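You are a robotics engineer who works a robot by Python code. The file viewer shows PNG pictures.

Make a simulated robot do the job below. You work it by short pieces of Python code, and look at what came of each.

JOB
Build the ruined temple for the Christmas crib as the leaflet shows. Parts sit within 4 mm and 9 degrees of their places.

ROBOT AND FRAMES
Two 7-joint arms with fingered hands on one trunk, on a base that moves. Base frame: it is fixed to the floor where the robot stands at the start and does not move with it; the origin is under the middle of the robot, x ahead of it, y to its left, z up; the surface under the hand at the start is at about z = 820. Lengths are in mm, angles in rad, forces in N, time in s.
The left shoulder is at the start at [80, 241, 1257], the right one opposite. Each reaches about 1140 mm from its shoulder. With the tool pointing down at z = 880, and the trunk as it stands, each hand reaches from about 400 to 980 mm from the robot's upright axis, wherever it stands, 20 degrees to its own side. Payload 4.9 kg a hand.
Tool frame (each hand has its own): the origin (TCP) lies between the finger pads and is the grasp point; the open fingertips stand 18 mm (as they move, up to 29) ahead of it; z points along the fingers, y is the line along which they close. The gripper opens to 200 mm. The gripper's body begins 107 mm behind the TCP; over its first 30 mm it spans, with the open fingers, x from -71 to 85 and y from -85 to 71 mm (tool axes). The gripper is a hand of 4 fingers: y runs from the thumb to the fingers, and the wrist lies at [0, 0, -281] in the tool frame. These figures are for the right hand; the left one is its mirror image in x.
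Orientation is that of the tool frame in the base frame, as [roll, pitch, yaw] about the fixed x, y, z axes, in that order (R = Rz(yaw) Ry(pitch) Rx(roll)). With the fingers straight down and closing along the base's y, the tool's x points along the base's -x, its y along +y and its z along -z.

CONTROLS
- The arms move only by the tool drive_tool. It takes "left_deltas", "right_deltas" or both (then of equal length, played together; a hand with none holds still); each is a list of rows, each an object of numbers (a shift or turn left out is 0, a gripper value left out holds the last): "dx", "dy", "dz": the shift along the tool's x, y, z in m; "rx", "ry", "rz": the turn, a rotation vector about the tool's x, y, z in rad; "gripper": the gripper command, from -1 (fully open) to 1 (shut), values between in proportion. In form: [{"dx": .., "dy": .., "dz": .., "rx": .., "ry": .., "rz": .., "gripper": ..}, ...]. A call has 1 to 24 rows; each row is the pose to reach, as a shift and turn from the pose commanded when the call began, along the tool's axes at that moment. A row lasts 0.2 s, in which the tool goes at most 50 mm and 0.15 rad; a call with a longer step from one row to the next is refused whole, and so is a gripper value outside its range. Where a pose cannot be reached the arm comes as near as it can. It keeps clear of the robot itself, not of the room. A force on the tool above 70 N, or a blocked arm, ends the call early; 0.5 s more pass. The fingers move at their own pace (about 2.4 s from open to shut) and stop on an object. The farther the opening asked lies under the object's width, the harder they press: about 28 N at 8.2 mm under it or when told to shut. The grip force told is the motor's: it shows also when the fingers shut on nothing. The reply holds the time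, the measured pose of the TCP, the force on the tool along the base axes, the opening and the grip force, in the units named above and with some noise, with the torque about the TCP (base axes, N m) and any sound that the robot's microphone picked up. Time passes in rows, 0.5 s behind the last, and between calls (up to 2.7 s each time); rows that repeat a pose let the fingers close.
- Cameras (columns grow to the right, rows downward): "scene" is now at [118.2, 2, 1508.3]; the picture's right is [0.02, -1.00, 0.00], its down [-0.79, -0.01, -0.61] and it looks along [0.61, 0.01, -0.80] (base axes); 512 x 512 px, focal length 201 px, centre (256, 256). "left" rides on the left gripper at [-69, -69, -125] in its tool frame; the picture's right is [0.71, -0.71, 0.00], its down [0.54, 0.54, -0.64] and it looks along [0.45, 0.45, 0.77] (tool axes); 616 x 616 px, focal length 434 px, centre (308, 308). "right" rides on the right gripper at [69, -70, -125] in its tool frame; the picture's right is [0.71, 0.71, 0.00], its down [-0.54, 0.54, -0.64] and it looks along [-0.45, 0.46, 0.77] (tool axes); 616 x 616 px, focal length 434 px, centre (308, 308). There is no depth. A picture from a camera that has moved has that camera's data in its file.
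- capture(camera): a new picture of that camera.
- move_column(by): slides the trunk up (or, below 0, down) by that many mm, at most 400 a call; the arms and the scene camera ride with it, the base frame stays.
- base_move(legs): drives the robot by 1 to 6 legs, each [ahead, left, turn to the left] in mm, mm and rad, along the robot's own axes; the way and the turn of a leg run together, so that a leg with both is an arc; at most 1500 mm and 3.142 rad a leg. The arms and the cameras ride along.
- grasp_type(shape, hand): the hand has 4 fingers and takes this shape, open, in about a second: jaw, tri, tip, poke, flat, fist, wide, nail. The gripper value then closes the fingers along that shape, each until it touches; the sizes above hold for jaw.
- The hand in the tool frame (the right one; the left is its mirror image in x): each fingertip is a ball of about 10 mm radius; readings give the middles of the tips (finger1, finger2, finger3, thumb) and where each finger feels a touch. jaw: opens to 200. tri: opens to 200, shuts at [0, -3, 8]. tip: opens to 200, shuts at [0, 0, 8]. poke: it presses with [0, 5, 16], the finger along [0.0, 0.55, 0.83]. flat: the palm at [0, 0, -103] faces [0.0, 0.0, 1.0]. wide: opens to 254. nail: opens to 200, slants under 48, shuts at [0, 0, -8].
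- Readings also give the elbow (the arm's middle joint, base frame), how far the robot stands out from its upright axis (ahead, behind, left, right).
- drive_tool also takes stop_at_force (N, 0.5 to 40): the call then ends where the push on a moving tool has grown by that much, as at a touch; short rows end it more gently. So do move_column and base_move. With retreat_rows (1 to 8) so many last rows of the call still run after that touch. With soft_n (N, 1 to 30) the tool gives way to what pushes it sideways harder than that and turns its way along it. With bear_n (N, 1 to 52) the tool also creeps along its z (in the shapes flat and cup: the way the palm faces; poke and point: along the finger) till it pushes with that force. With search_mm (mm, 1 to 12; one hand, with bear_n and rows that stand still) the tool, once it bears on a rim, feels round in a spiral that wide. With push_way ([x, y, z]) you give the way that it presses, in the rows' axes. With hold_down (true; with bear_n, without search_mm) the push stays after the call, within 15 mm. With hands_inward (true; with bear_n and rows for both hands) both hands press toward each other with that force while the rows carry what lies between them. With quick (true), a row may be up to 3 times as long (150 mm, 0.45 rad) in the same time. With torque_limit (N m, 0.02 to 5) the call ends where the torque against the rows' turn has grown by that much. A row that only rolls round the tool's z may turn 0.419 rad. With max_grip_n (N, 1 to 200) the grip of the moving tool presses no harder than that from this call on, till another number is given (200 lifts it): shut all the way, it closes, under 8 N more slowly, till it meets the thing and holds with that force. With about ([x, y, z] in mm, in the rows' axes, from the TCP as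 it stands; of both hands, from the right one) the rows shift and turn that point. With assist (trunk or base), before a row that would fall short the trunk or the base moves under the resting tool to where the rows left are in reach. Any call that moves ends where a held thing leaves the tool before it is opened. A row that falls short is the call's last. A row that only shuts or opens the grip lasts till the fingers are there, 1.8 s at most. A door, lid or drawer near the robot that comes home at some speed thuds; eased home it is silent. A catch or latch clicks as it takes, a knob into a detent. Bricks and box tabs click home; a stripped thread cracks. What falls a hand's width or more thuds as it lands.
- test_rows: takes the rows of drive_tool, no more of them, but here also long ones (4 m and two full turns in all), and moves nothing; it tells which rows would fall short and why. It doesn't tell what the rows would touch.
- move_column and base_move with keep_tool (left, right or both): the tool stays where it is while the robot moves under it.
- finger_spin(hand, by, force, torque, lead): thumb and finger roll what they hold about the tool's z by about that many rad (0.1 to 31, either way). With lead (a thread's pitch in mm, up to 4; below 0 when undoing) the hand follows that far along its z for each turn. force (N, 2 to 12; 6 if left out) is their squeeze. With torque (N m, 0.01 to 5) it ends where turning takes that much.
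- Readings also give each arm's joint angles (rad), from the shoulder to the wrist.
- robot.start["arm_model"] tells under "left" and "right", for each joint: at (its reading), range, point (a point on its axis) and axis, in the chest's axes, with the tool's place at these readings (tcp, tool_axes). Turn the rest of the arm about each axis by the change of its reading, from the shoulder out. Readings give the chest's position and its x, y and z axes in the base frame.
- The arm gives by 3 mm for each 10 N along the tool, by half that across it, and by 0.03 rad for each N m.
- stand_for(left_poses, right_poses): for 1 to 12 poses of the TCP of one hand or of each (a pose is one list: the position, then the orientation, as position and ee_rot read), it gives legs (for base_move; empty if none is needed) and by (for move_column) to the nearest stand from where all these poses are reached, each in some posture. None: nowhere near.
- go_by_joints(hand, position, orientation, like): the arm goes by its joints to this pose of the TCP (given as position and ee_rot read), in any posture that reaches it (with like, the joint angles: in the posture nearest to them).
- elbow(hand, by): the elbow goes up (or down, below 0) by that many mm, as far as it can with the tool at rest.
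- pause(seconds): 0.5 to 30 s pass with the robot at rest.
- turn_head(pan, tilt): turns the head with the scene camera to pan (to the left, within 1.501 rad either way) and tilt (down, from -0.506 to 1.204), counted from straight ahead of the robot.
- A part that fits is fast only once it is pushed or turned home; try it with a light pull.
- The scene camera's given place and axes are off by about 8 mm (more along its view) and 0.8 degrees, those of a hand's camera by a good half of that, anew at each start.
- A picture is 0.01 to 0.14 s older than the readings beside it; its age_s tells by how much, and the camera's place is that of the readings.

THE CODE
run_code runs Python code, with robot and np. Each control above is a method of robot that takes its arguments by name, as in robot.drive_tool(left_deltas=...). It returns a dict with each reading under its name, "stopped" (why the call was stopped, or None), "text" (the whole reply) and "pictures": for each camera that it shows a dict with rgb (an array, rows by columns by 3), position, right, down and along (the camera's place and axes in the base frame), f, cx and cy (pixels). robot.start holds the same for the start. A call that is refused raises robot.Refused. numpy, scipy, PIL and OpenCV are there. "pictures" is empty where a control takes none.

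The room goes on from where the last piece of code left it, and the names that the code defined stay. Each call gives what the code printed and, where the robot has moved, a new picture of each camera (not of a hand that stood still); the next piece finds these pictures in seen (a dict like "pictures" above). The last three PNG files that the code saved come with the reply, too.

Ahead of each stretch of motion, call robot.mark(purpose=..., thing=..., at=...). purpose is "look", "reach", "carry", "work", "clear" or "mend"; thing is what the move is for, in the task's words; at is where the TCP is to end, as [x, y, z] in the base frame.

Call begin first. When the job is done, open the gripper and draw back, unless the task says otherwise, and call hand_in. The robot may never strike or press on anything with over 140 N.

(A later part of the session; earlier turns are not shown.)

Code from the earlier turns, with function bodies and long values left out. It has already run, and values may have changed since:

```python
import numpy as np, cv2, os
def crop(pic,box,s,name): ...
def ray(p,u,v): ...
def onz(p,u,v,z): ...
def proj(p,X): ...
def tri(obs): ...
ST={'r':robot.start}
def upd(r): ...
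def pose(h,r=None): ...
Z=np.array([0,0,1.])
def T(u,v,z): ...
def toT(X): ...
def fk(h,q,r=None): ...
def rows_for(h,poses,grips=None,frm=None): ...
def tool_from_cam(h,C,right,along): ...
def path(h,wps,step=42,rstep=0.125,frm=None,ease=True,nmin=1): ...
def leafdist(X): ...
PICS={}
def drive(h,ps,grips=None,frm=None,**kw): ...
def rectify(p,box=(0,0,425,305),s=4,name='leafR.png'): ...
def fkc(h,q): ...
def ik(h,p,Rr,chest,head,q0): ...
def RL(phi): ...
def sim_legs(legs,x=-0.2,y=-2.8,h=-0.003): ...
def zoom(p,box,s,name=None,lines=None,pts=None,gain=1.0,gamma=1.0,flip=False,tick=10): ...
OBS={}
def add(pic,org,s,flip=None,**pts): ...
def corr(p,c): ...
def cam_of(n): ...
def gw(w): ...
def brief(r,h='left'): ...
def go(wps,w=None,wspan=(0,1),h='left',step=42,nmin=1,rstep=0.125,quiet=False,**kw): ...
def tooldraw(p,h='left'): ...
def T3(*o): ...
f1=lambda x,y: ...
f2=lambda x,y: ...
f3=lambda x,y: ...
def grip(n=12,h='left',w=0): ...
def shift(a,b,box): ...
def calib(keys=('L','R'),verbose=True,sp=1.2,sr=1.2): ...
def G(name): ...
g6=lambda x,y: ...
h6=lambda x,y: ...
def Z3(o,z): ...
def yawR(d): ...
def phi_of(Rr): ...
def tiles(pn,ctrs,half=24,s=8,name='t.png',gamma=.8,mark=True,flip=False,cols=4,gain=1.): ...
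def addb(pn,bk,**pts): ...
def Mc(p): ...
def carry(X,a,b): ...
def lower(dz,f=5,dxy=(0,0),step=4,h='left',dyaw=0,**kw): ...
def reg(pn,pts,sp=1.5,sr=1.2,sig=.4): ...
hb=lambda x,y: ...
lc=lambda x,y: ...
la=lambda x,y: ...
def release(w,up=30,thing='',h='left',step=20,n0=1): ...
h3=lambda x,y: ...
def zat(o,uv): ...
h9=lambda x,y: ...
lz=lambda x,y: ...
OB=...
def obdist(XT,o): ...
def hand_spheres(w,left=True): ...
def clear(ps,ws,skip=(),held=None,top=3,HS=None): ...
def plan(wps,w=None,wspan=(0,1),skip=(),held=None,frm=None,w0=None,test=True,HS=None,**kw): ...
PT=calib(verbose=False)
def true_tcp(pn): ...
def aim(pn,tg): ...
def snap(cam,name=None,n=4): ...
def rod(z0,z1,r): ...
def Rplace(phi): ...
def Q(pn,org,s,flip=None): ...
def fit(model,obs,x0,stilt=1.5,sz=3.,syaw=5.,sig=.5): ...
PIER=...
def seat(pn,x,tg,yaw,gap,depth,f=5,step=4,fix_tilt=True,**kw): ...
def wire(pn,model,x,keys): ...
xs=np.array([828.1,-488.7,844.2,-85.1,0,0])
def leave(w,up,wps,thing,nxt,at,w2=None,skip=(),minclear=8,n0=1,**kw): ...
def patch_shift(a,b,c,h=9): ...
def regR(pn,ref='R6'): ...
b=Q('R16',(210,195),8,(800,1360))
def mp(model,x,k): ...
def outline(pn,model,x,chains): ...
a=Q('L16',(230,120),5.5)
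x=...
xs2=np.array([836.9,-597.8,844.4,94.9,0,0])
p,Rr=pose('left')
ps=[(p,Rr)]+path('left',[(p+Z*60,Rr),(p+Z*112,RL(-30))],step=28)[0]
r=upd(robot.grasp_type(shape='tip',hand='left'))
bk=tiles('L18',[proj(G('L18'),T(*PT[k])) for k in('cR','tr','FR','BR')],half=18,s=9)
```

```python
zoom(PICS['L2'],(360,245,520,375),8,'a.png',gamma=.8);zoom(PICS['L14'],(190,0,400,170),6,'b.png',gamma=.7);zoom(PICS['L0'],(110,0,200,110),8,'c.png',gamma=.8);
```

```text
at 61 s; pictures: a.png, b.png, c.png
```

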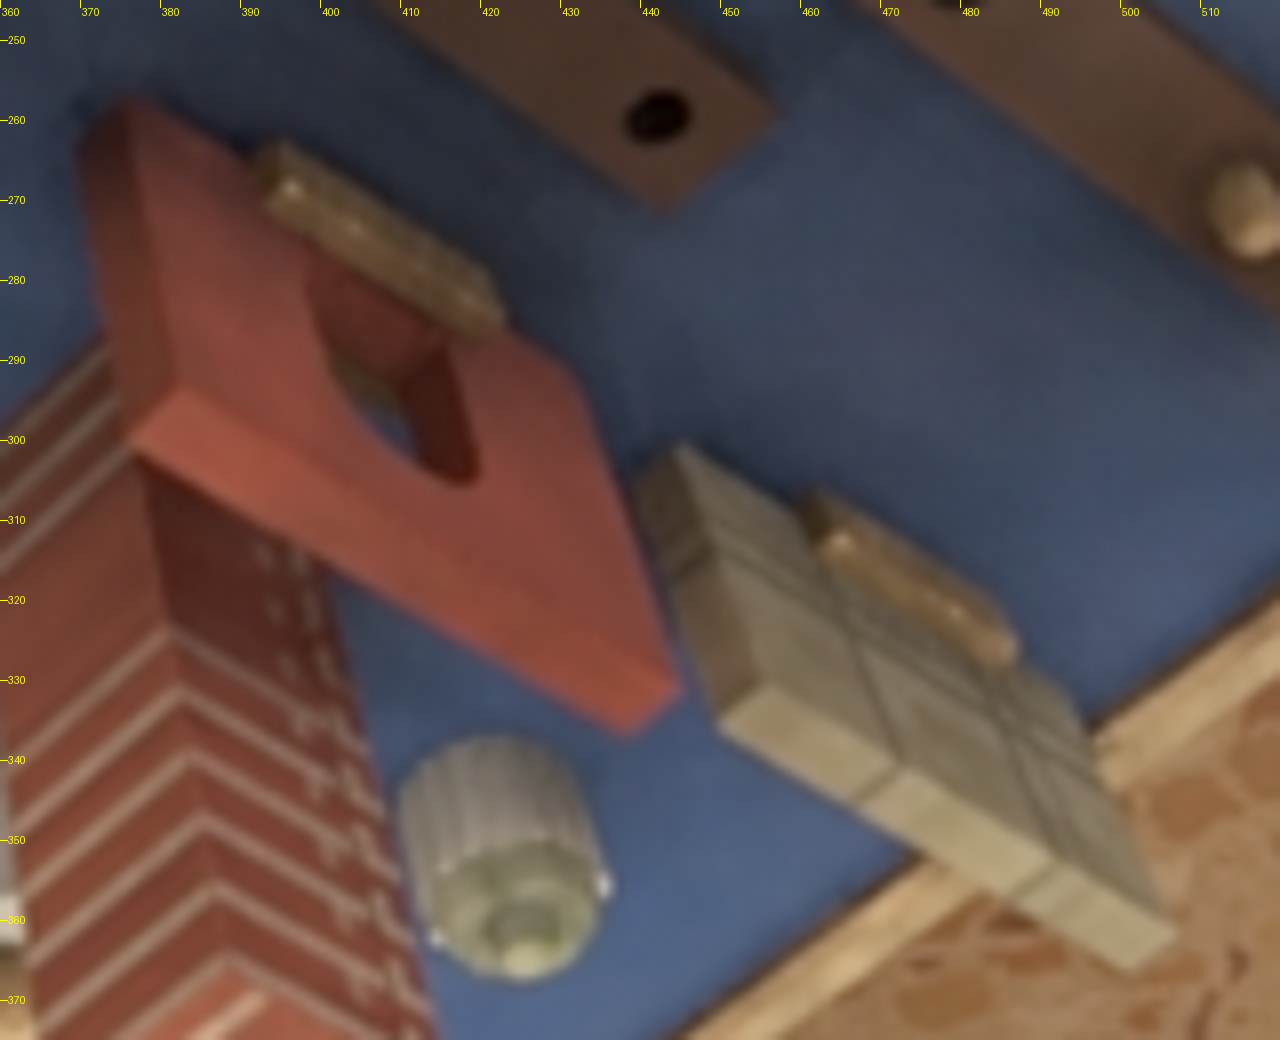

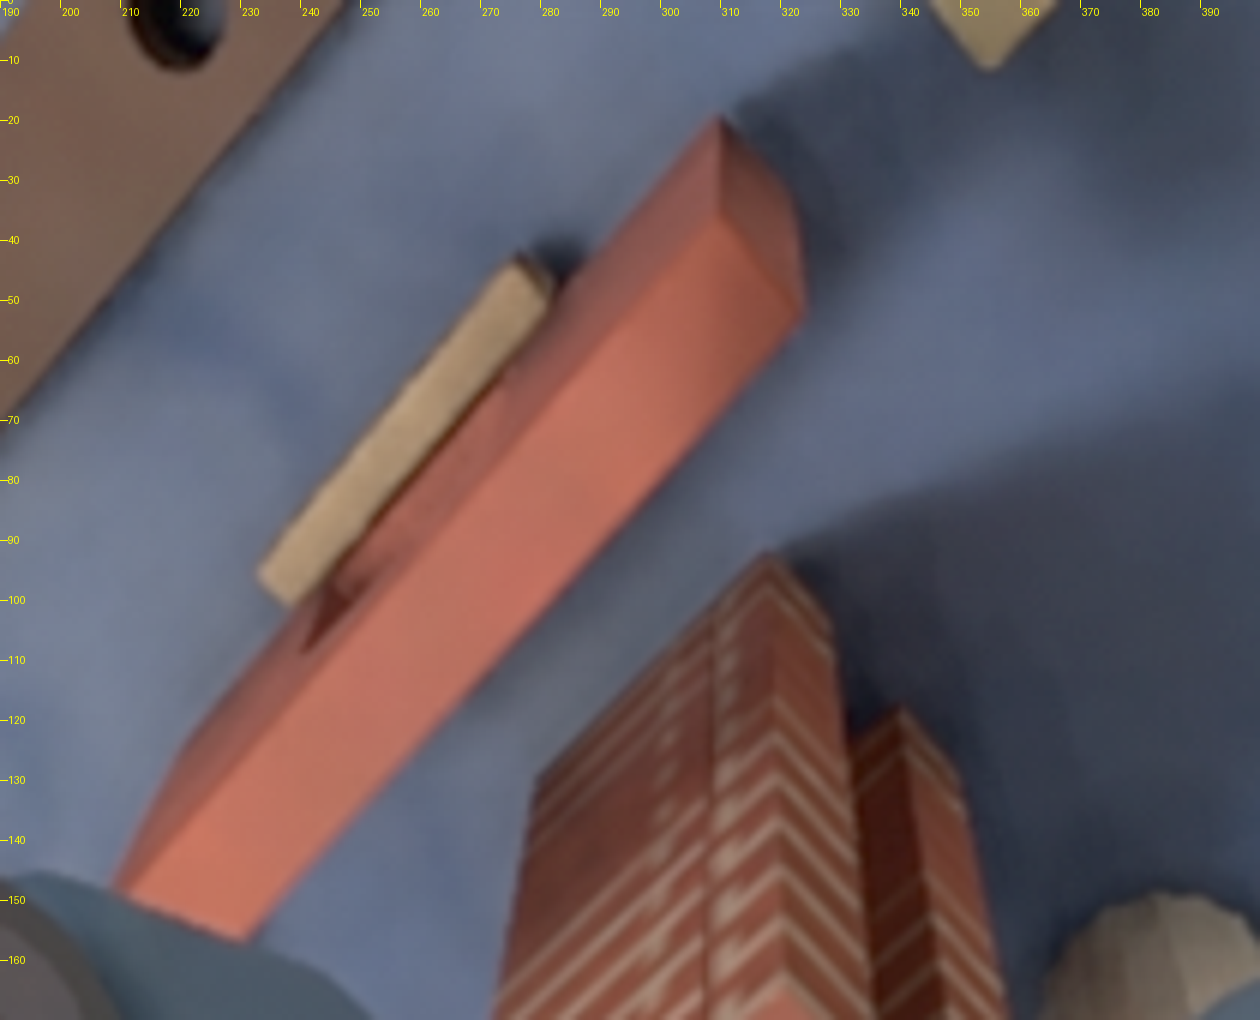

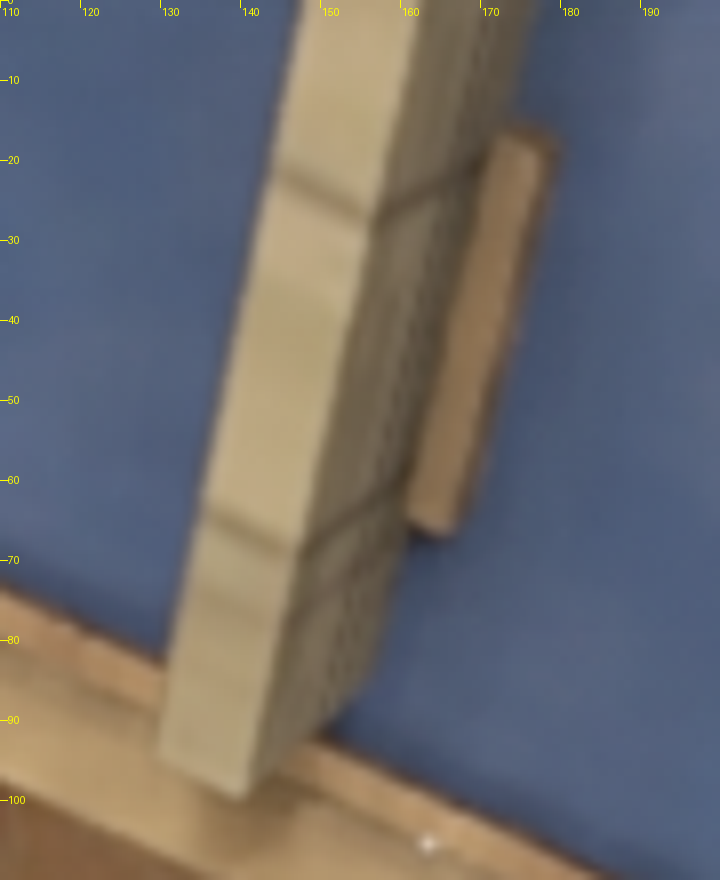

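```python
addb('L18',bk,cR=(180,164),tr=(504,167),FR=(816,172),BR=(1152,173))
OBS['cM']['L16']=Q('L16',(40,0),2.6)(297,29)[1:];OBS['cR']['L16']=Q('L16',(40,0),2.6)(57,347)[1:]
add('L2',(360,245),8,wNR=(181,388),wFR=(128,441),wFL=(630,738),wNL=(684,688),wbNR=(131,92),wbNL=(578,372),sNR=(767,686),sFR=(718,724),sFL=(1134,972),sNL=(1178,932),sbNR=(683,441),stT=(523,962))
add('L10',(245,405),8,wNR=(122,496),wFR=(92,531),wFL=(645,706),wNL=(681,673),wbNR=(180,78),wbNL=(667,254),sNR=(805,614),sFR=(766,644),sFL=(1238,803),sNL=(1273,772),sbNR=(790,301),stT=(703,752),b1L=(651,110))
add('L14',(190,0),6,wNL=(721,222),wFL=(807,315),wbNL=(720,114),sFR=(989,75))
add('L0',(110,0),8,sFL=(158,757),sNL=(245,801))
PT=calib(verbose=False)
for k in('wNR','wFR','wFL','wNL','wbNR','wbNL','sNR','sFR','sFL','sNL','sbNR','stT','b1L','cL','cM','cR','pL','pR','tr','mg'): print(k,PT[k].round(1),tri([(G(n),*uv) for n,uv in OBS[k].items()])[1] if k[0] in 'ws' else '')
print(regR('R18'))
a=Q('L18',(200,0),4);c=Q('R18',(90,190),4,(1320,1320))
xPL=fit(PIER,[('tRo',a(1069,203)),('tRi',a(1107,296)),('tLi',a(1142,385)),('tLo',a(1176,463)),('bRo',a(867,62)),('bLi',a(922,191)),('peg',a(1404,282)),('tLo',c(597,799)),('tNR',c(473,791))],xs[:4],stilt=.3,sz=.7)
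xPR=fit(PIER,[('tLo',a(524,577)),('tLi',a(568,647)),('tRi',a(610,718)),('tRo',a(650,780)),('tNL',a(291,735)),('tNR',a(428,913)),('peg',a(460,860)),('bLo',a(502,334)),('bNL',a(337,451)),('peg',c(684,747)),('bNL',c(653,1250)),('bNR',c(746,1238)),('tNR',c(757,830))],xs2[:4],stilt=.3,sz=.7)
```

```text
L [-2.77  3.31 -2.45  5.79 -6.3  -2.92] +- [0.68 1.48 1.47 2.07 1.69 1.46]
R [-1.    0.57  0.72  0.82 -0.44 -5.05] +- [1.25 1.78 1.72 1.81 1.65 1.79]
wNR [750.1  14.1 893.5] [array([-0.2, -0.2]), array([0.2, 0.2])]
wFR [760.1  14.7 893.1] [array([-0.1, -0.1]), array([0.1, 0.1])]
wFL [759.1  98.6 894. ] [array([ 0. , -0.3]), array([0.1, 0.2]), array([0.2, 0.4])]
wNL [749.6  98.2 893.7] [array([-0.2, -0.1]), array([0.1, 0.1]), array([-0. , -0.2])]
wbNR [749.8  16.3 828.4] [array([0., 0.]), array([-0., -0.])]
wbNL [749.1  98.2 828.6] [array([-0.3,  0.1]), array([0.2, 0. ]), array([-0.2, -0.1])]
sNR [750.7 120.4 878.3] [array([-0.1, -0.1]), array([0.1, 0.1])]
sFR [758.9 119.2 879.4] [array([-0.2, -0.1]), array([0.1, 0.1]), array([-0.1, -0.1])]
sFL [757.4 201.8 881.2] [array([0.1, 0. ]), array([-0.3, -0.1]), array([0.1, 0.4])]
sNL [749.  202.3 879.8] [array([0.5, 0.1]), array([-0.1, -0.2]), array([-0.3, -0.4])]
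sbNR [748.9 119.6 829.1] [array([0.2, 0.2]), array([-0.2, -0.2])]
stT [819.5 149.  860.9] [array([0.1, 0.1]), array([-0.1, -0.1])]
b1L [708.7  68.8 839.4] 
cL [ 721.5 -496.6  856.2] 
cM [ 730.2 -605.9  856.7] 
cR [ 731.8 -688.9  856.7] 
pL [ 827.9 -488.3  855.9] 
pR [ 836.7 -597.3  856.3] 
tr [ 836.1 -680.4  856.2] 
mg [ 782.6 -546.6  856.5] 
('side shift', array([-0.04,  0.13], dtype=float32), array([0.28, 0.26], dtype=float32), 7)
fit [ 827.5  -488.37  844.57  -85.73   -0.02   -0.16] +- [0.27 0.21 0.39 0.36 0.11 0.1 ] res [ 1.4  1.2  0.1 -0.6  0.3  0.4 -0.9  0.  -0.   0.2 -0.2 -0.3 -0.7 -0.8  0.5  0.2  0.2 -0.1]
fit [ 836.14 -597.22  844.86   94.49    0.03   -0.11] +- [0.21 0.24 0.25 0.27 0.1  0.11] res [ 0.1  0.7 -0.3 -0.1  0.9  0.3  0.5 -0.2 -0.7  0.1 -0.3  0.6  0.1 -1.1  0.1 -0.4 -0.1  0.3  0.2  0.3  0.1 -0.4 -0.1  0.1  0.1 -0.7]
at 61 s; pictures: none, as the robot has not moved
```

```python
def tip_spheres(w,left=True):
    S=hand_spheres(w,left);keep=np.r_[12:24,36:len(S)];out=list(S[keep])
    for sg in(1,-1):
        for t in np.linspace(0,1,10): out.append([sg*(59+t*(ST['idle'][0]-59)),0,-107+t*(ST['idle'][1]+2+107),13])
    return np.array(out)
ST['idle']=(138,-5)
OB['window']=(754.7,56.4,4.8,42,.5,828,894,0);OB['stone']=(754,160.9,4.5,41.5,1.1,828,880,0);OB['stump']=(819.5,149,14,14,0,828,862,1)
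for ph in(36,56): plan([(T(754,161,882),RL(ph))],frm=(T(754,161,940),RL(ph)),w0=36,HS=tip_spheres,step=10)
wp=[(T(815,-400,1070),RL(-8)),(T(765,20,1045),RL(30)),(T(754,152,985),RL(35.5)),(T(754,161,940),RL(36))]
d=plan(wp,w=38,wspan=(.1,.75),HS=tip_spheres);assert d>10
r=go(wp,w=38,wspan=(.1,.75));snap('left','L19');zoom(PICS['L19'],(200,110,440,350),5,'a.png',gamma=.8);
```

```text
clearance [('window', (3.5, 6)), ('stump', (10.3, 6)), ('stone', (12.5, 5))] rows 7
clearance [('window', (6.1, 6)), ('stone', (12.6, 6)), ('stump', (14.1, 6))] rows 7
clearance [('window', (39.1, 20)), ('stone', (43.9, 20)), ('PLpeg', (48.6, 0))] rows 21
t=66.4 left T=[754.8  161.74 941.3 ] phi=35.99 tilt=[-0.03  0.01] w=39.0 gf=0.1 F=[-0.41  0.67 -0.3 ] Tq=[-0.02  0.02 -0.02]
    left_fingertips: [[-143.7, 0.1, -12.4], [0.5, 28.8, 8.0], [143.2, 0.2, -10.4], [-0.3, -29.6, 8.0]]
    left_joint angles: [1.19, 1.489, -1.52, 1.176, 1.475, -1.583, -0.136]
at 66 s; pictures: scene, left, a.png
```

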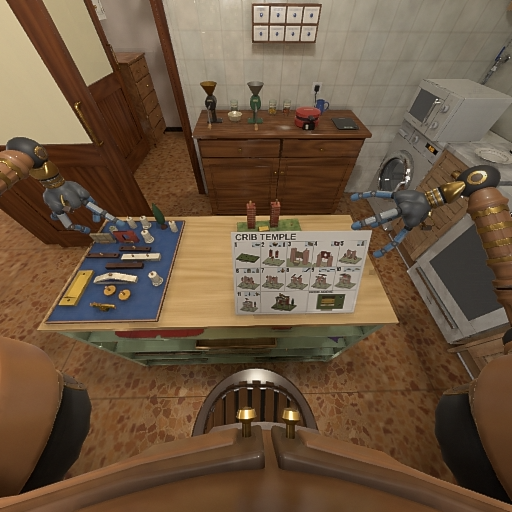

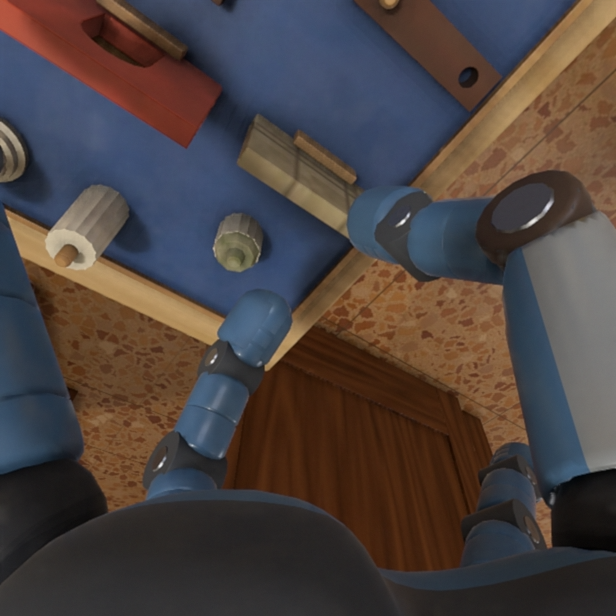

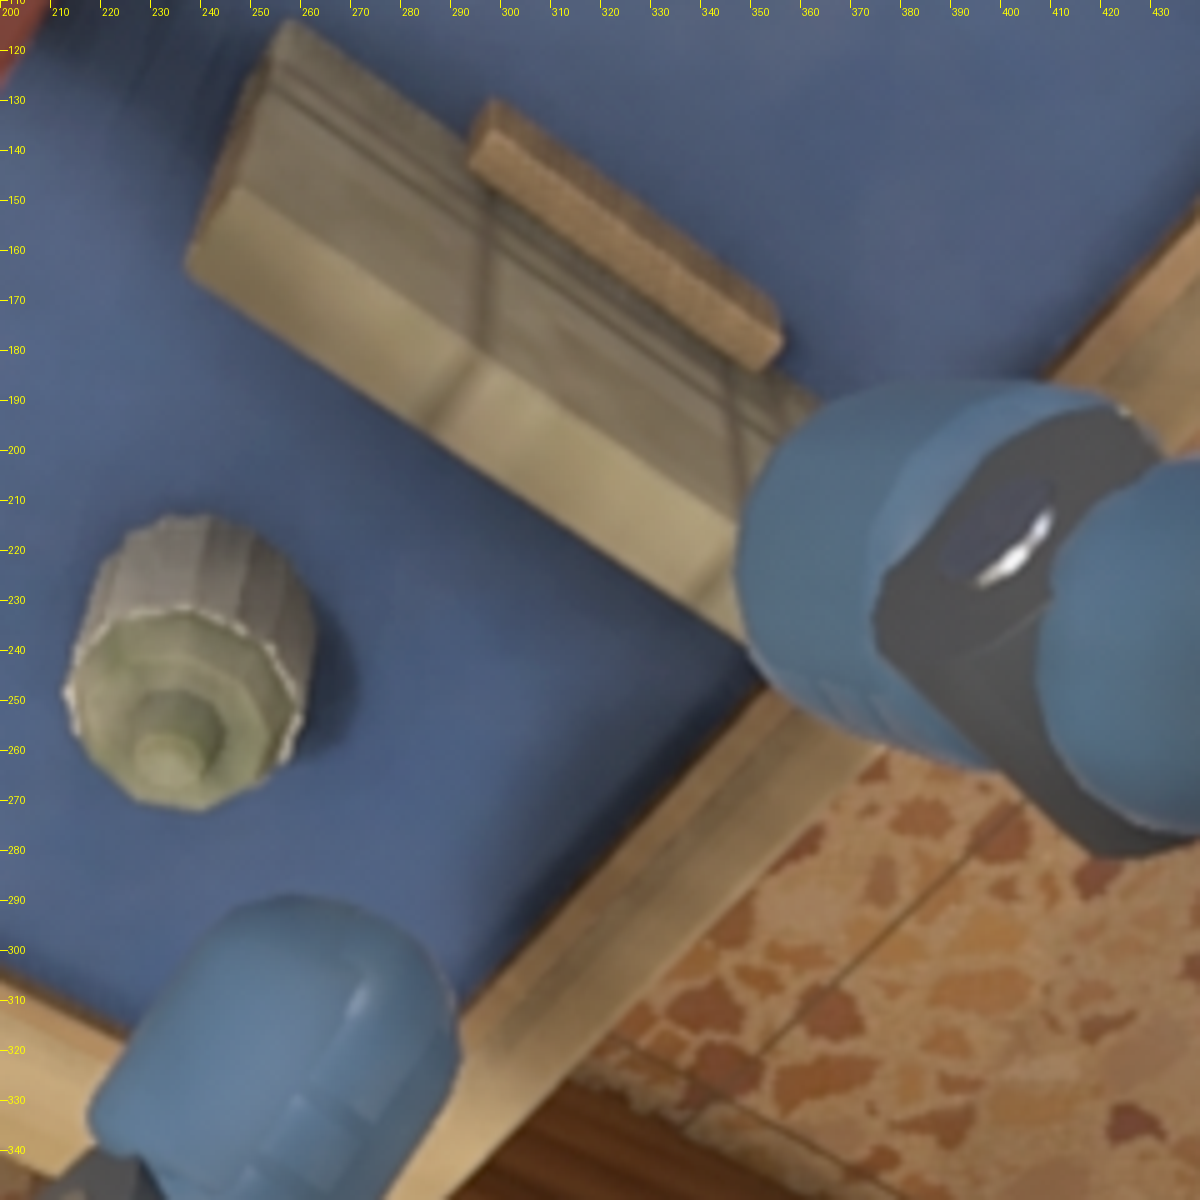

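```python
ST['idle']=(144,-11)
add('L19',(200,110),5,sNR=(240,187),sFR=(184,268),sbNR=(290,18),stT=(168,764))
PT=calib(verbose=False)
for k in('sNR','sFR','sFL','sNL','sbNR','stT'): print(k,PT[k].round(1),tri([(G(n),*uv) for n,uv in OBS[k].items()])[1])
c=np.mean([PT[k] for k in('sNR','sFR','sFL','sNL')],0);print(c,true_tcp('L19'))
wp=[(aim('L19',(c[0],c[1]+.3,c[2]+1.5)),RL(36))];assert plan(wp,step=22,HS=tip_spheres)>3
r=go(wp,step=22);r=grip(12);snap('left','L20');ST['Rg']=pose('left')[1]
zoom(PICS['L20'],(170,140,470,400),4.5,'a.png',gamma=.8,tick=20);
```

```text
L [-2.79  3.44 -2.38  6.64 -6.06 -2.92] +- [0.64 1.45 1.46 2.   1.61 1.42]
R [-0.98  0.57  0.8   1.06 -0.37 -5.11] +- [1.22 1.78 1.72 1.81 1.61 1.77]
sNR [750.3 120.  877.8] [array([ 0.1, -0.3]), array([0.1, 0.1]), array([-0.3,  0.5])]
sFR [759.2 119.6 878.3] [array([-0.2, -0. ]), array([0.2, 0.1]), array([-0. , -0.1]), array([-0. , -0.1])]
sFL [757.5 202.1 880.2] [array([0.1, 0. ]), array([-0.3, -0.1]), array([0.1, 0.4])]
sNL [749.2 202.5 878.8] [array([0.5, 0.1]), array([-0.1, -0.2]), array([-0.3, -0.3])]
sbNR [749.3 119.8 828. ] [array([-0. ,  0.3]), array([-0.3, -0.1]), array([ 0.8, -0.5])]
stT [819.7 149.3 859.8] [array([0.2, 0.1]), array([-0.1, -0.1]), array([-0.2,  0.2])]
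[754.04 161.07 878.77] [755.33 161.45 942.45]
clearance [('window', (5.4, 3)), ('stump', (7.7, 3)), ('stone', (13.0, 3))] rows 4
t=67.6 left T=[753.64 163.29 878.3 ] phi=35.99 tilt=[-0.15  0.02] w=39.0 gf=0.0 F=[-0.7  -0.19  0.6 ] Tq=[-0.02 -0.03 -0.05]
    left_fingertips: [[-143.9, 0.8, -10.5], [0.5, 28.8, 8.0], [143.2, 0.2, -10.4], [-0.3, -29.6, 8.0]]
    left_joint angles: [1.187, 1.422, -1.566, 1.15, 1.435, -1.513, -0.15]
t=69.7 left T=[753.61 163.2  878.2 ] phi=35.99 tilt=[-0.15  0.02] w=6.9 gf=11.9 F=[-0.09  0.35  0.2 ] Tq=[-0.    0.02  0.01]
    left_mean force: [-0.28, 0.0, 0.14]
    left_fingertips: [[-130.7, 0.1, -1.0], [0.2, 12.8, 7.4], [132.0, -0.4, -1.8], [0.3, -11.7, 6.1]]
    left_touch: [-, [-1.9, 6.1, 7.8], -, [0.8, -5.0, 8.0]]
    left_joint angles: [1.187, 1.422, -1.566, 1.152, 1.433, -1.513, -0.148]
at 70 s; pictures: scene, left, a.png
```

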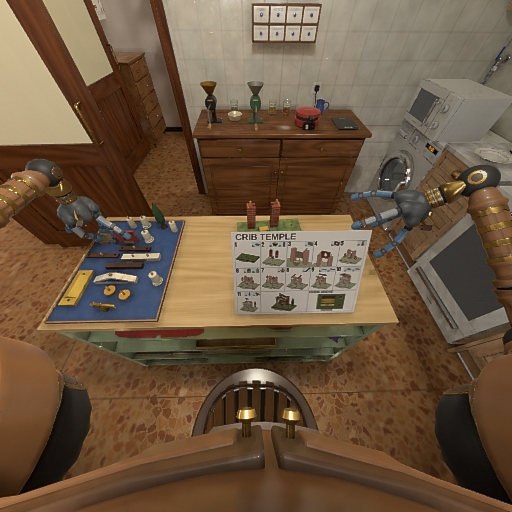

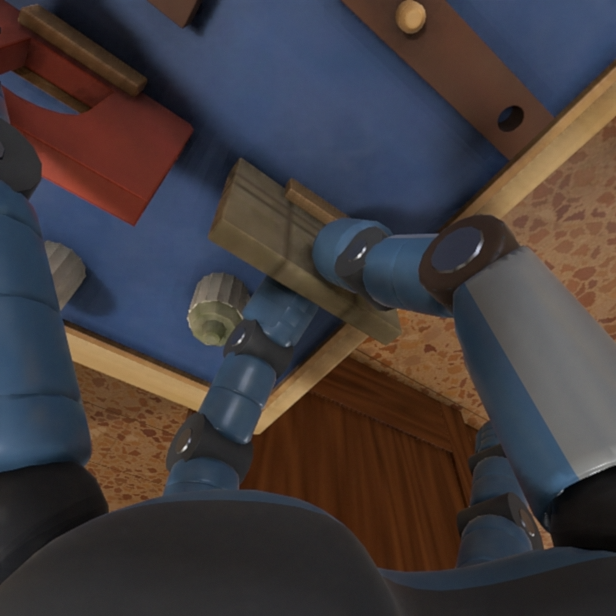

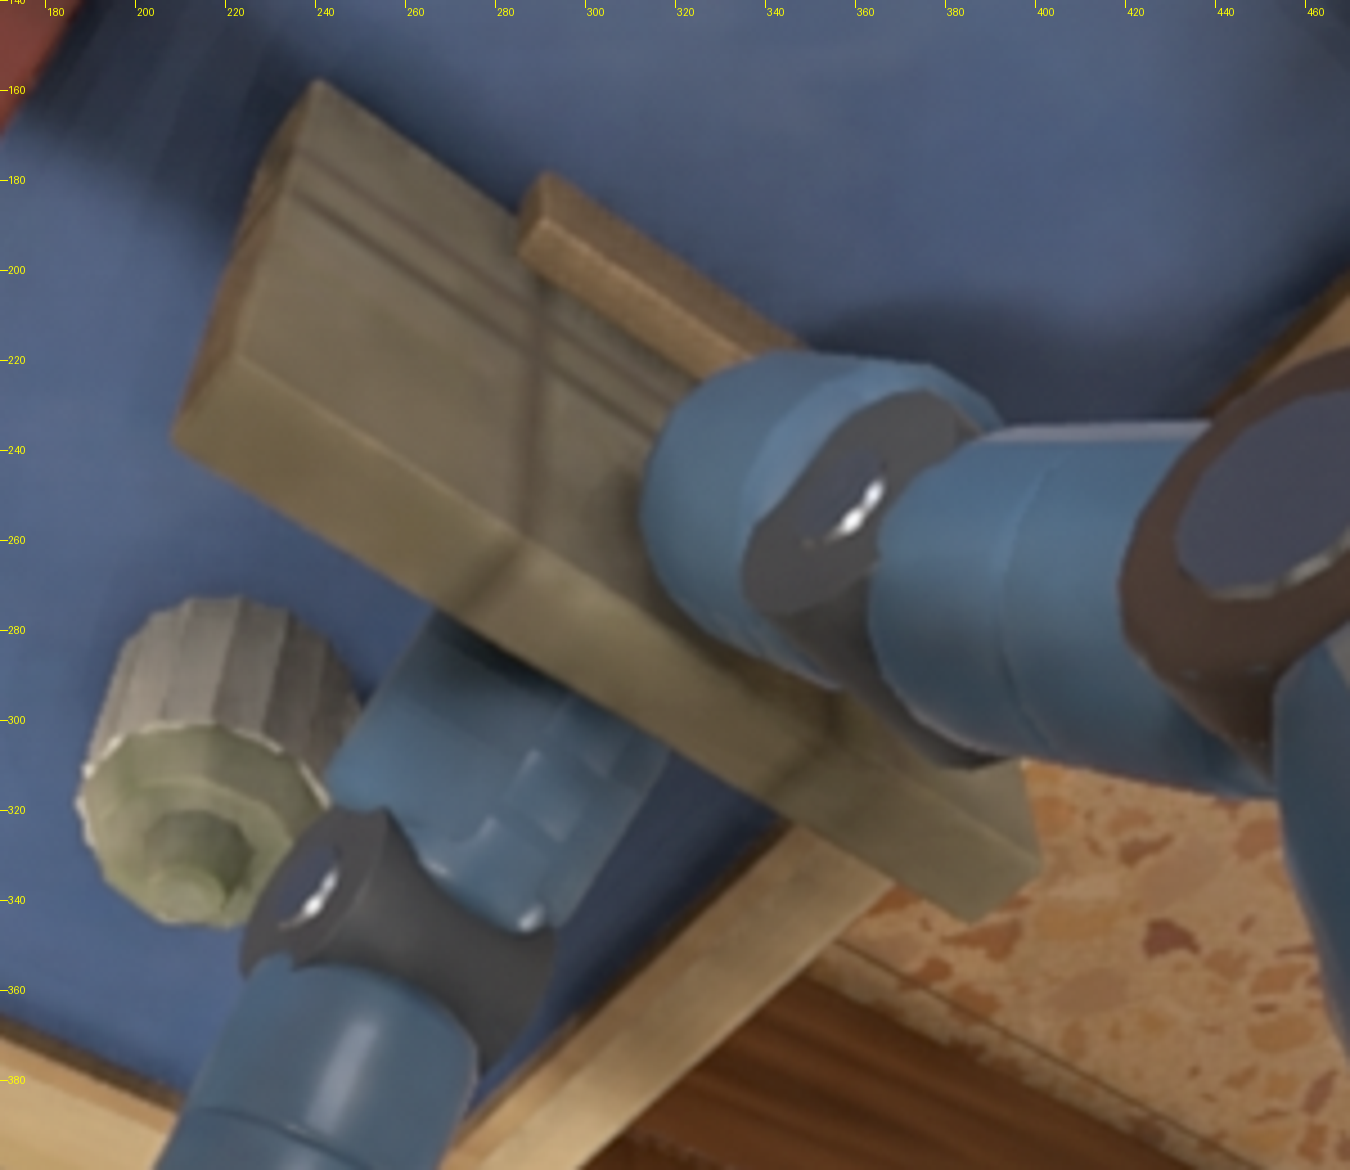

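```python
ST['idle']=(131,-1);OB.pop('stone')
def slab(L,z0,z1,r,ang=0):
    return np.array([[s*np.cos(np.radians(ang)),s*np.sin(np.radians(ang)),z,r] for s in np.linspace(-L/2+r*.7,L/2-r*.7,11) for z in np.linspace(z0+r*.7,z1-r*.7,4)])
GC=(np.array(mp(PIER,xPL,'peg'))+mp(PIER,xPR,'peg'))/2;gl=(np.array(mp(PIER,xPL,'tRi'))+mp(PIER,xPL,'tLi'))/2;gr=(np.array(mp(PIER,xPR,'tRi'))+mp(PIER,xPR,'tLi'))/2
GY=np.degrees(np.arctan2(*(gl-gr)[1::-1]))-90;print(GC,(gl+gr)/2,GY)
p=toT(pose('left')[0])
wp=[(T(p[0],p[1],905),Rplace(36)),(T(p[0],p[1]-2,950),Rplace(36)),(T(765,60,1030),Rplace(36.5)),(T(805,-350,1070),Rplace(39)),(T(828,-525,1065),Rplace(39.5)),(T(831.8,-542.5,1027),Rplace(39.5))]
d=plan(wp,held=slab(83,0,51,4.5,-10),skip=('tray',),HS=tip_spheres);assert d>3
robot.mark(purpose='carry',thing='stone wall',at=T(831.8,-542.5,908).tolist())
r=go(wp);snap('left','L21');snap('right','R21');print(regR('R21'))
zoom(PICS['L21'],(70,60,470,400),3.6,'a.png',gamma=.75,tick=20);zoom(PICS['R21'],(220,290,320,390),10,'b.png',flip=True,gamma=.7);
```

```text
[ 831.82 -543.15  991.21] [ 831.79 -543.09  966.71] 4.736144730782797
clearance [('PLpeg', (4.0, 20)), ('window', (4.8, 0)), ('PR', (8.6, 21))] rows 22
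t=74.8 left T=[ 830.43 -546.18 1027.4 ] phi=39.43 tilt=[-0.17 -0.21] w=5.6 gf=11.7 F=[ 0.25 -0.19 -0.6 ] Tq=[-0.03  0.   -0.01]
    left_fingertips: [[-114.6, -0.2, 6.0], [0.2, 12.8, 7.4], [116.6, 0.0, 6.2], [0.3, -11.7, 6.1]]
    left_touch: [-, [-0.6, 4.0, 7.6], -, [0.8, -5.4, 7.8]]
    left_joint angles: [0.22, 1.607, -1.492, 1.168, 1.573, -1.655, 0.892]
('side shift', array([-0.17,  0.15], dtype=float32), array([0.3 , 0.11], dtype=float32), 7)
at 75 s; pictures: scene, left, a.png, b.png
```

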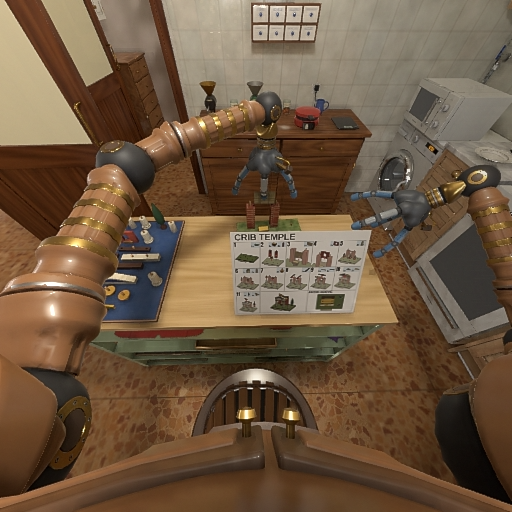

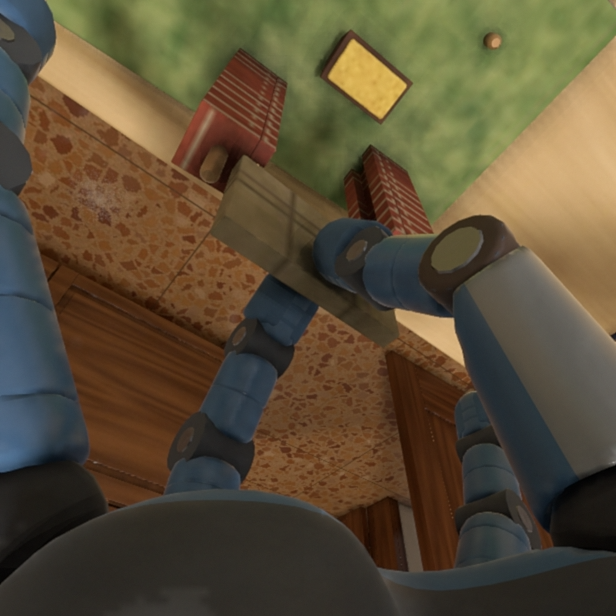

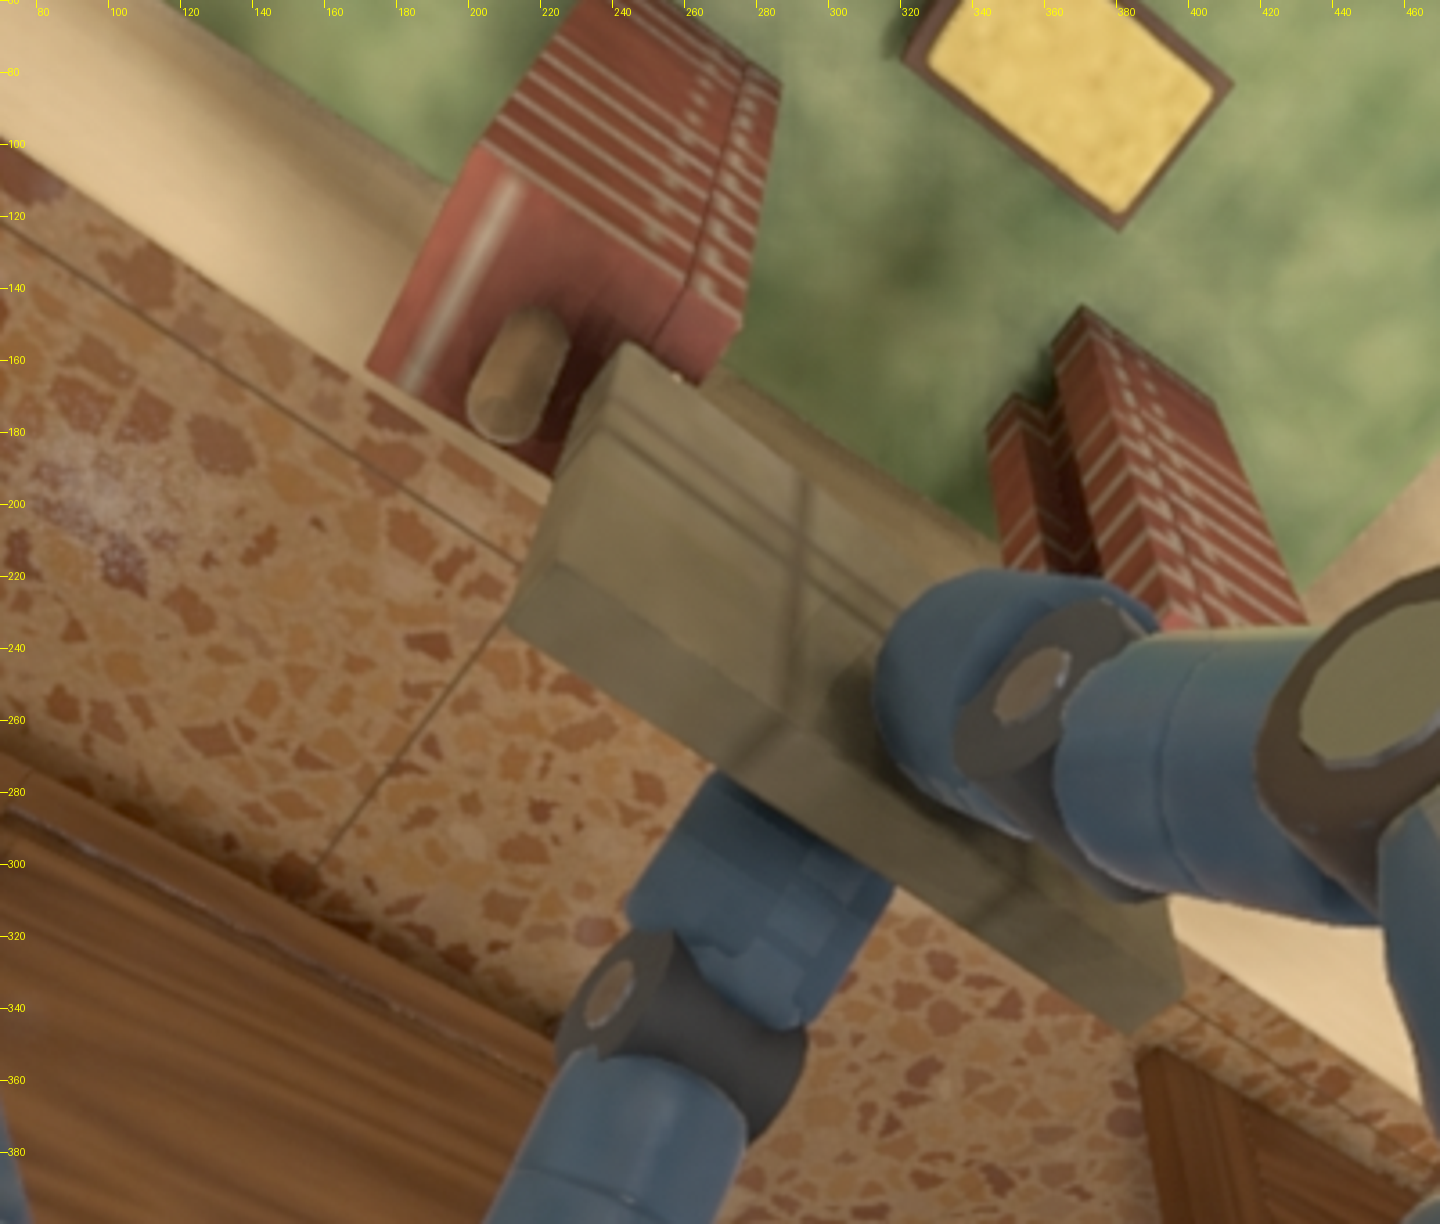

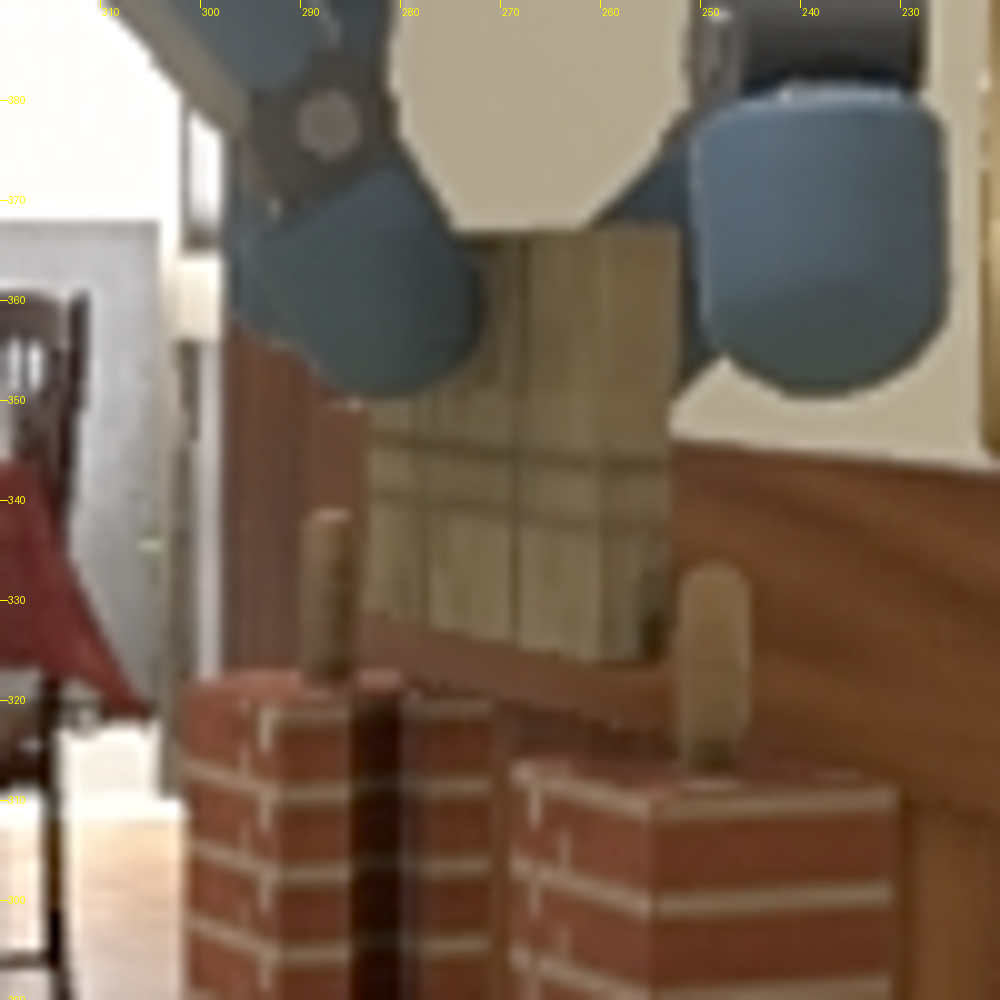

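```python
def box(a,b,h): return {t+n+l:(sx*a,sy*b,z) for t,z in(('b',0),('t',h)) for n,sx in(('N',-1),('F',1)) for l,sy in(('R',-1),('L',1))}
STONE=box(4.5,41.5,51)
a=Q('L21',(70,60),3.6);b=Q('R21',(220,290),10,(1000,1000))
reg('L21',{mp(PIER,xPR,'tNL'):a(484,143)[1:],mp(PIER,xPR,'tNR'):a(364,367)[1:],mp(PIER,xPR,'tLo'):a(742,327)[1:],mp(PIER,xPR,'peg'):a(501,420)[1:],mp(PIER,xPR,'bLo'):a(782,85)[1:],mp(PIER,xPL,'bRo'):a(1084,304)[1:],mp(PIER,xPL,'bNR'):a(1214,398)[1:]})
x=fit(STONE,[('bNR',a(628,340)),('tNR',a(559,563)),('tFR',a(503,624)),('tNL',a(1186,990)),('tFL',a(1131,1036)),('bNL',b(362,611)),('bNR',b(602,661)),('bFR',b(670,658)),('tFR',b(680,228)),('tNR',b(614,228))],(831,-545,976,5))
print(true_tcp('L21'),GC,GY)
```

```text
L21 dpos [-1.67 -1.16  0.15] drot [-3.34 -0.29  2.07] res [-1.7  0.   0.4  0.1  0.5 -0.6  0.6 -0.7  1.1  0.1 -0.9  0.1  0.1  1.8]
fit [ 829.83 -548.68  979.37   -0.49    1.07    0.25] +- [0.22 0.16 0.2  0.16 0.26 0.18] res [-0.   0.7 -0.5 -0.7  0.5  0.8  0.2  0.1 -0.8 -0.8  0.1  0.5  0.7  0.   0.5 -0.2  0.1  0.1  0.6  0.2]
[ 829.48 -547.89 1027.42] [ 831.82 -543.15  991.21] 4.736144730782797
at 75 s; pictures: none, as the robot has not moved
```

```python
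r=seat('L21',x,GC,GY,9,52,f=3,step=4)
snap('left','L22');snap('right','R22');print(regR('R22'))
zoom(PICS['R22'],(190,240,350,430),6.5,'b.png',flip=True,gamma=.7);
```

```text
shift [ 1.05  5.21 -0.01] z start 1027.4
t=79.1 left T=[ 830.47 -537.32  967.1 ] phi=44.36 tilt=[0.78 0.16] w=5.6 gf=12.3 F=[ 1.2  -1.14 -0.2 ] Tq=[ 0.02 -0.01  0.01]
    left_fingertips: [[-114.6, -0.2, 6.0], [0.2, 12.8, 7.4], [116.6, 0.0, 6.2], [0.3, -11.7, 6.1]]
    left_touch: [-, [-0.5, 4.5, 8.0], -, [1.1, -5.1, 8.3]]
    left_joint angles: [0.246, 1.529, -1.531, 1.211, 1.499, -1.583, 0.993]
sank 60.30000000000007 foot z ~ 919.066181060811
('side shift', array([0.03, 0.25], dtype=float32), array([0.32, 0.21], dtype=float32), 7)
at 79 s; pictures: scene, left, b.png
```

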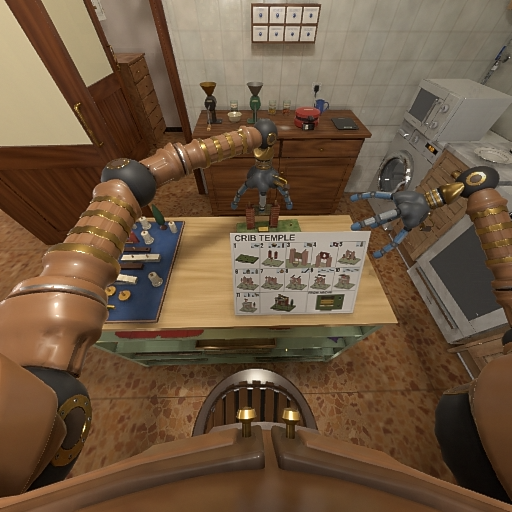

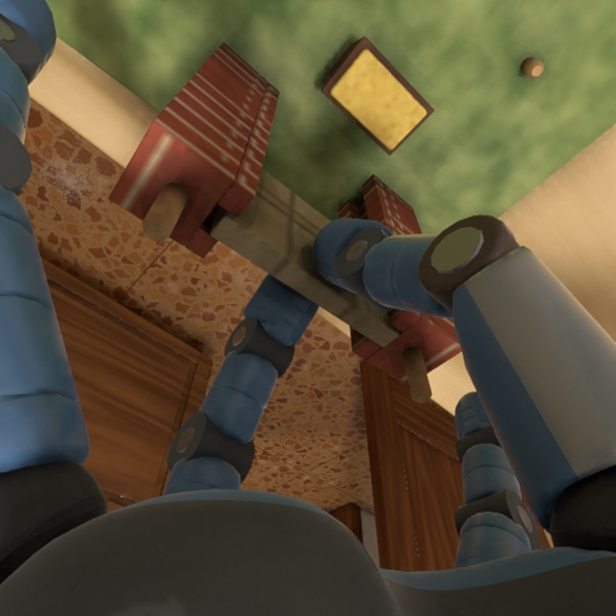

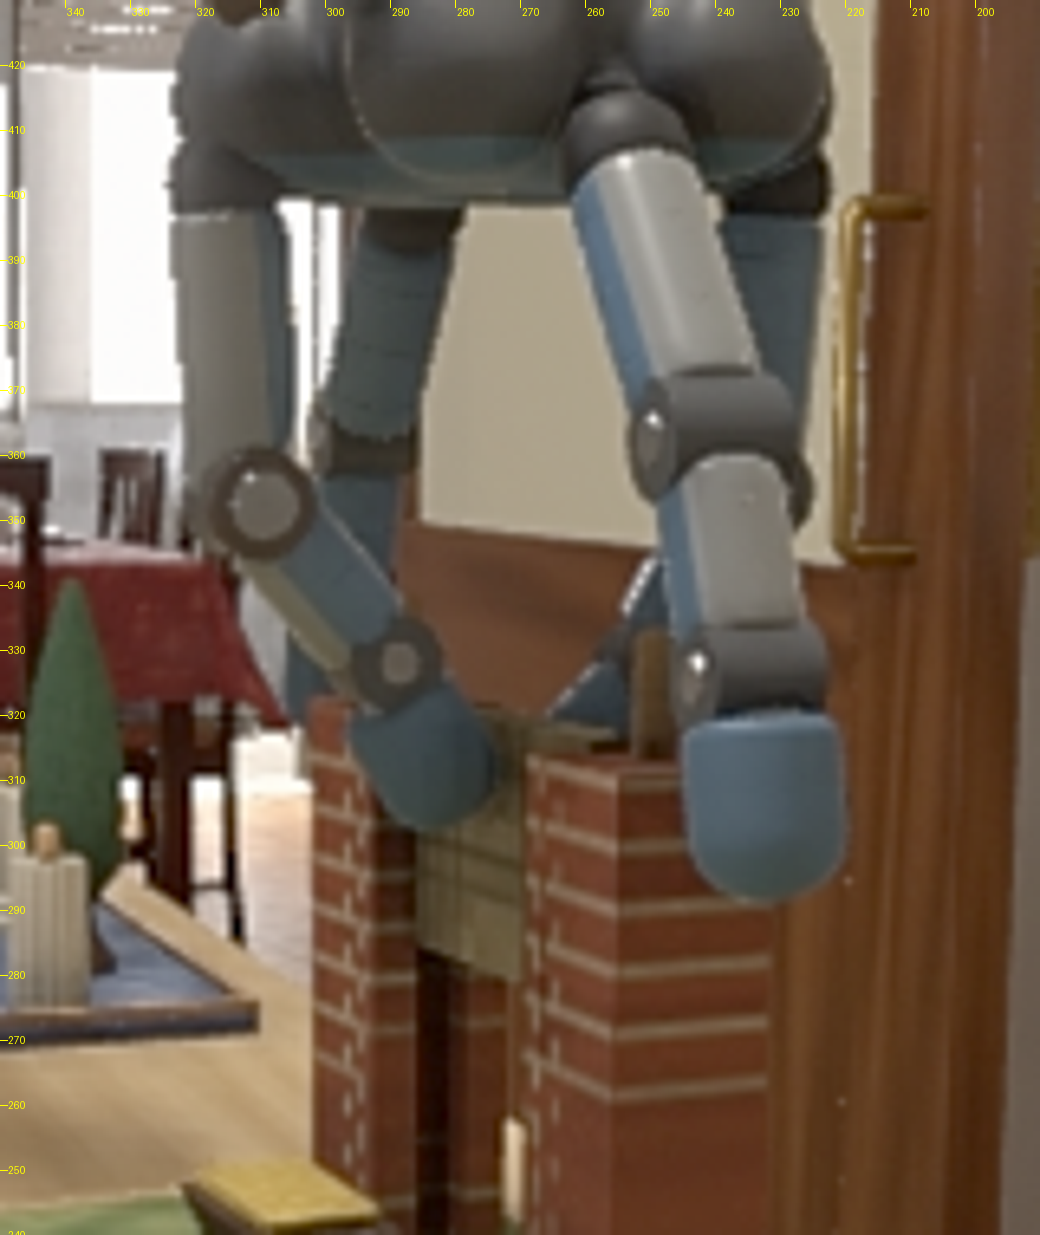

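```python
ST['idle']=(115,6)
zoom(PICS['L22'],(90,30,490,420),3.5,'a.png',gamma=.7,tick=20,pts=wire('L22',PIER,xPR,['tNL','tNR','tLo','peg','bLo','bNL'])+wire('L22',PIER,xPL,['bRo','peg','tNR','tLo']));
```

```text
at 79 s; pictures: a.png
```

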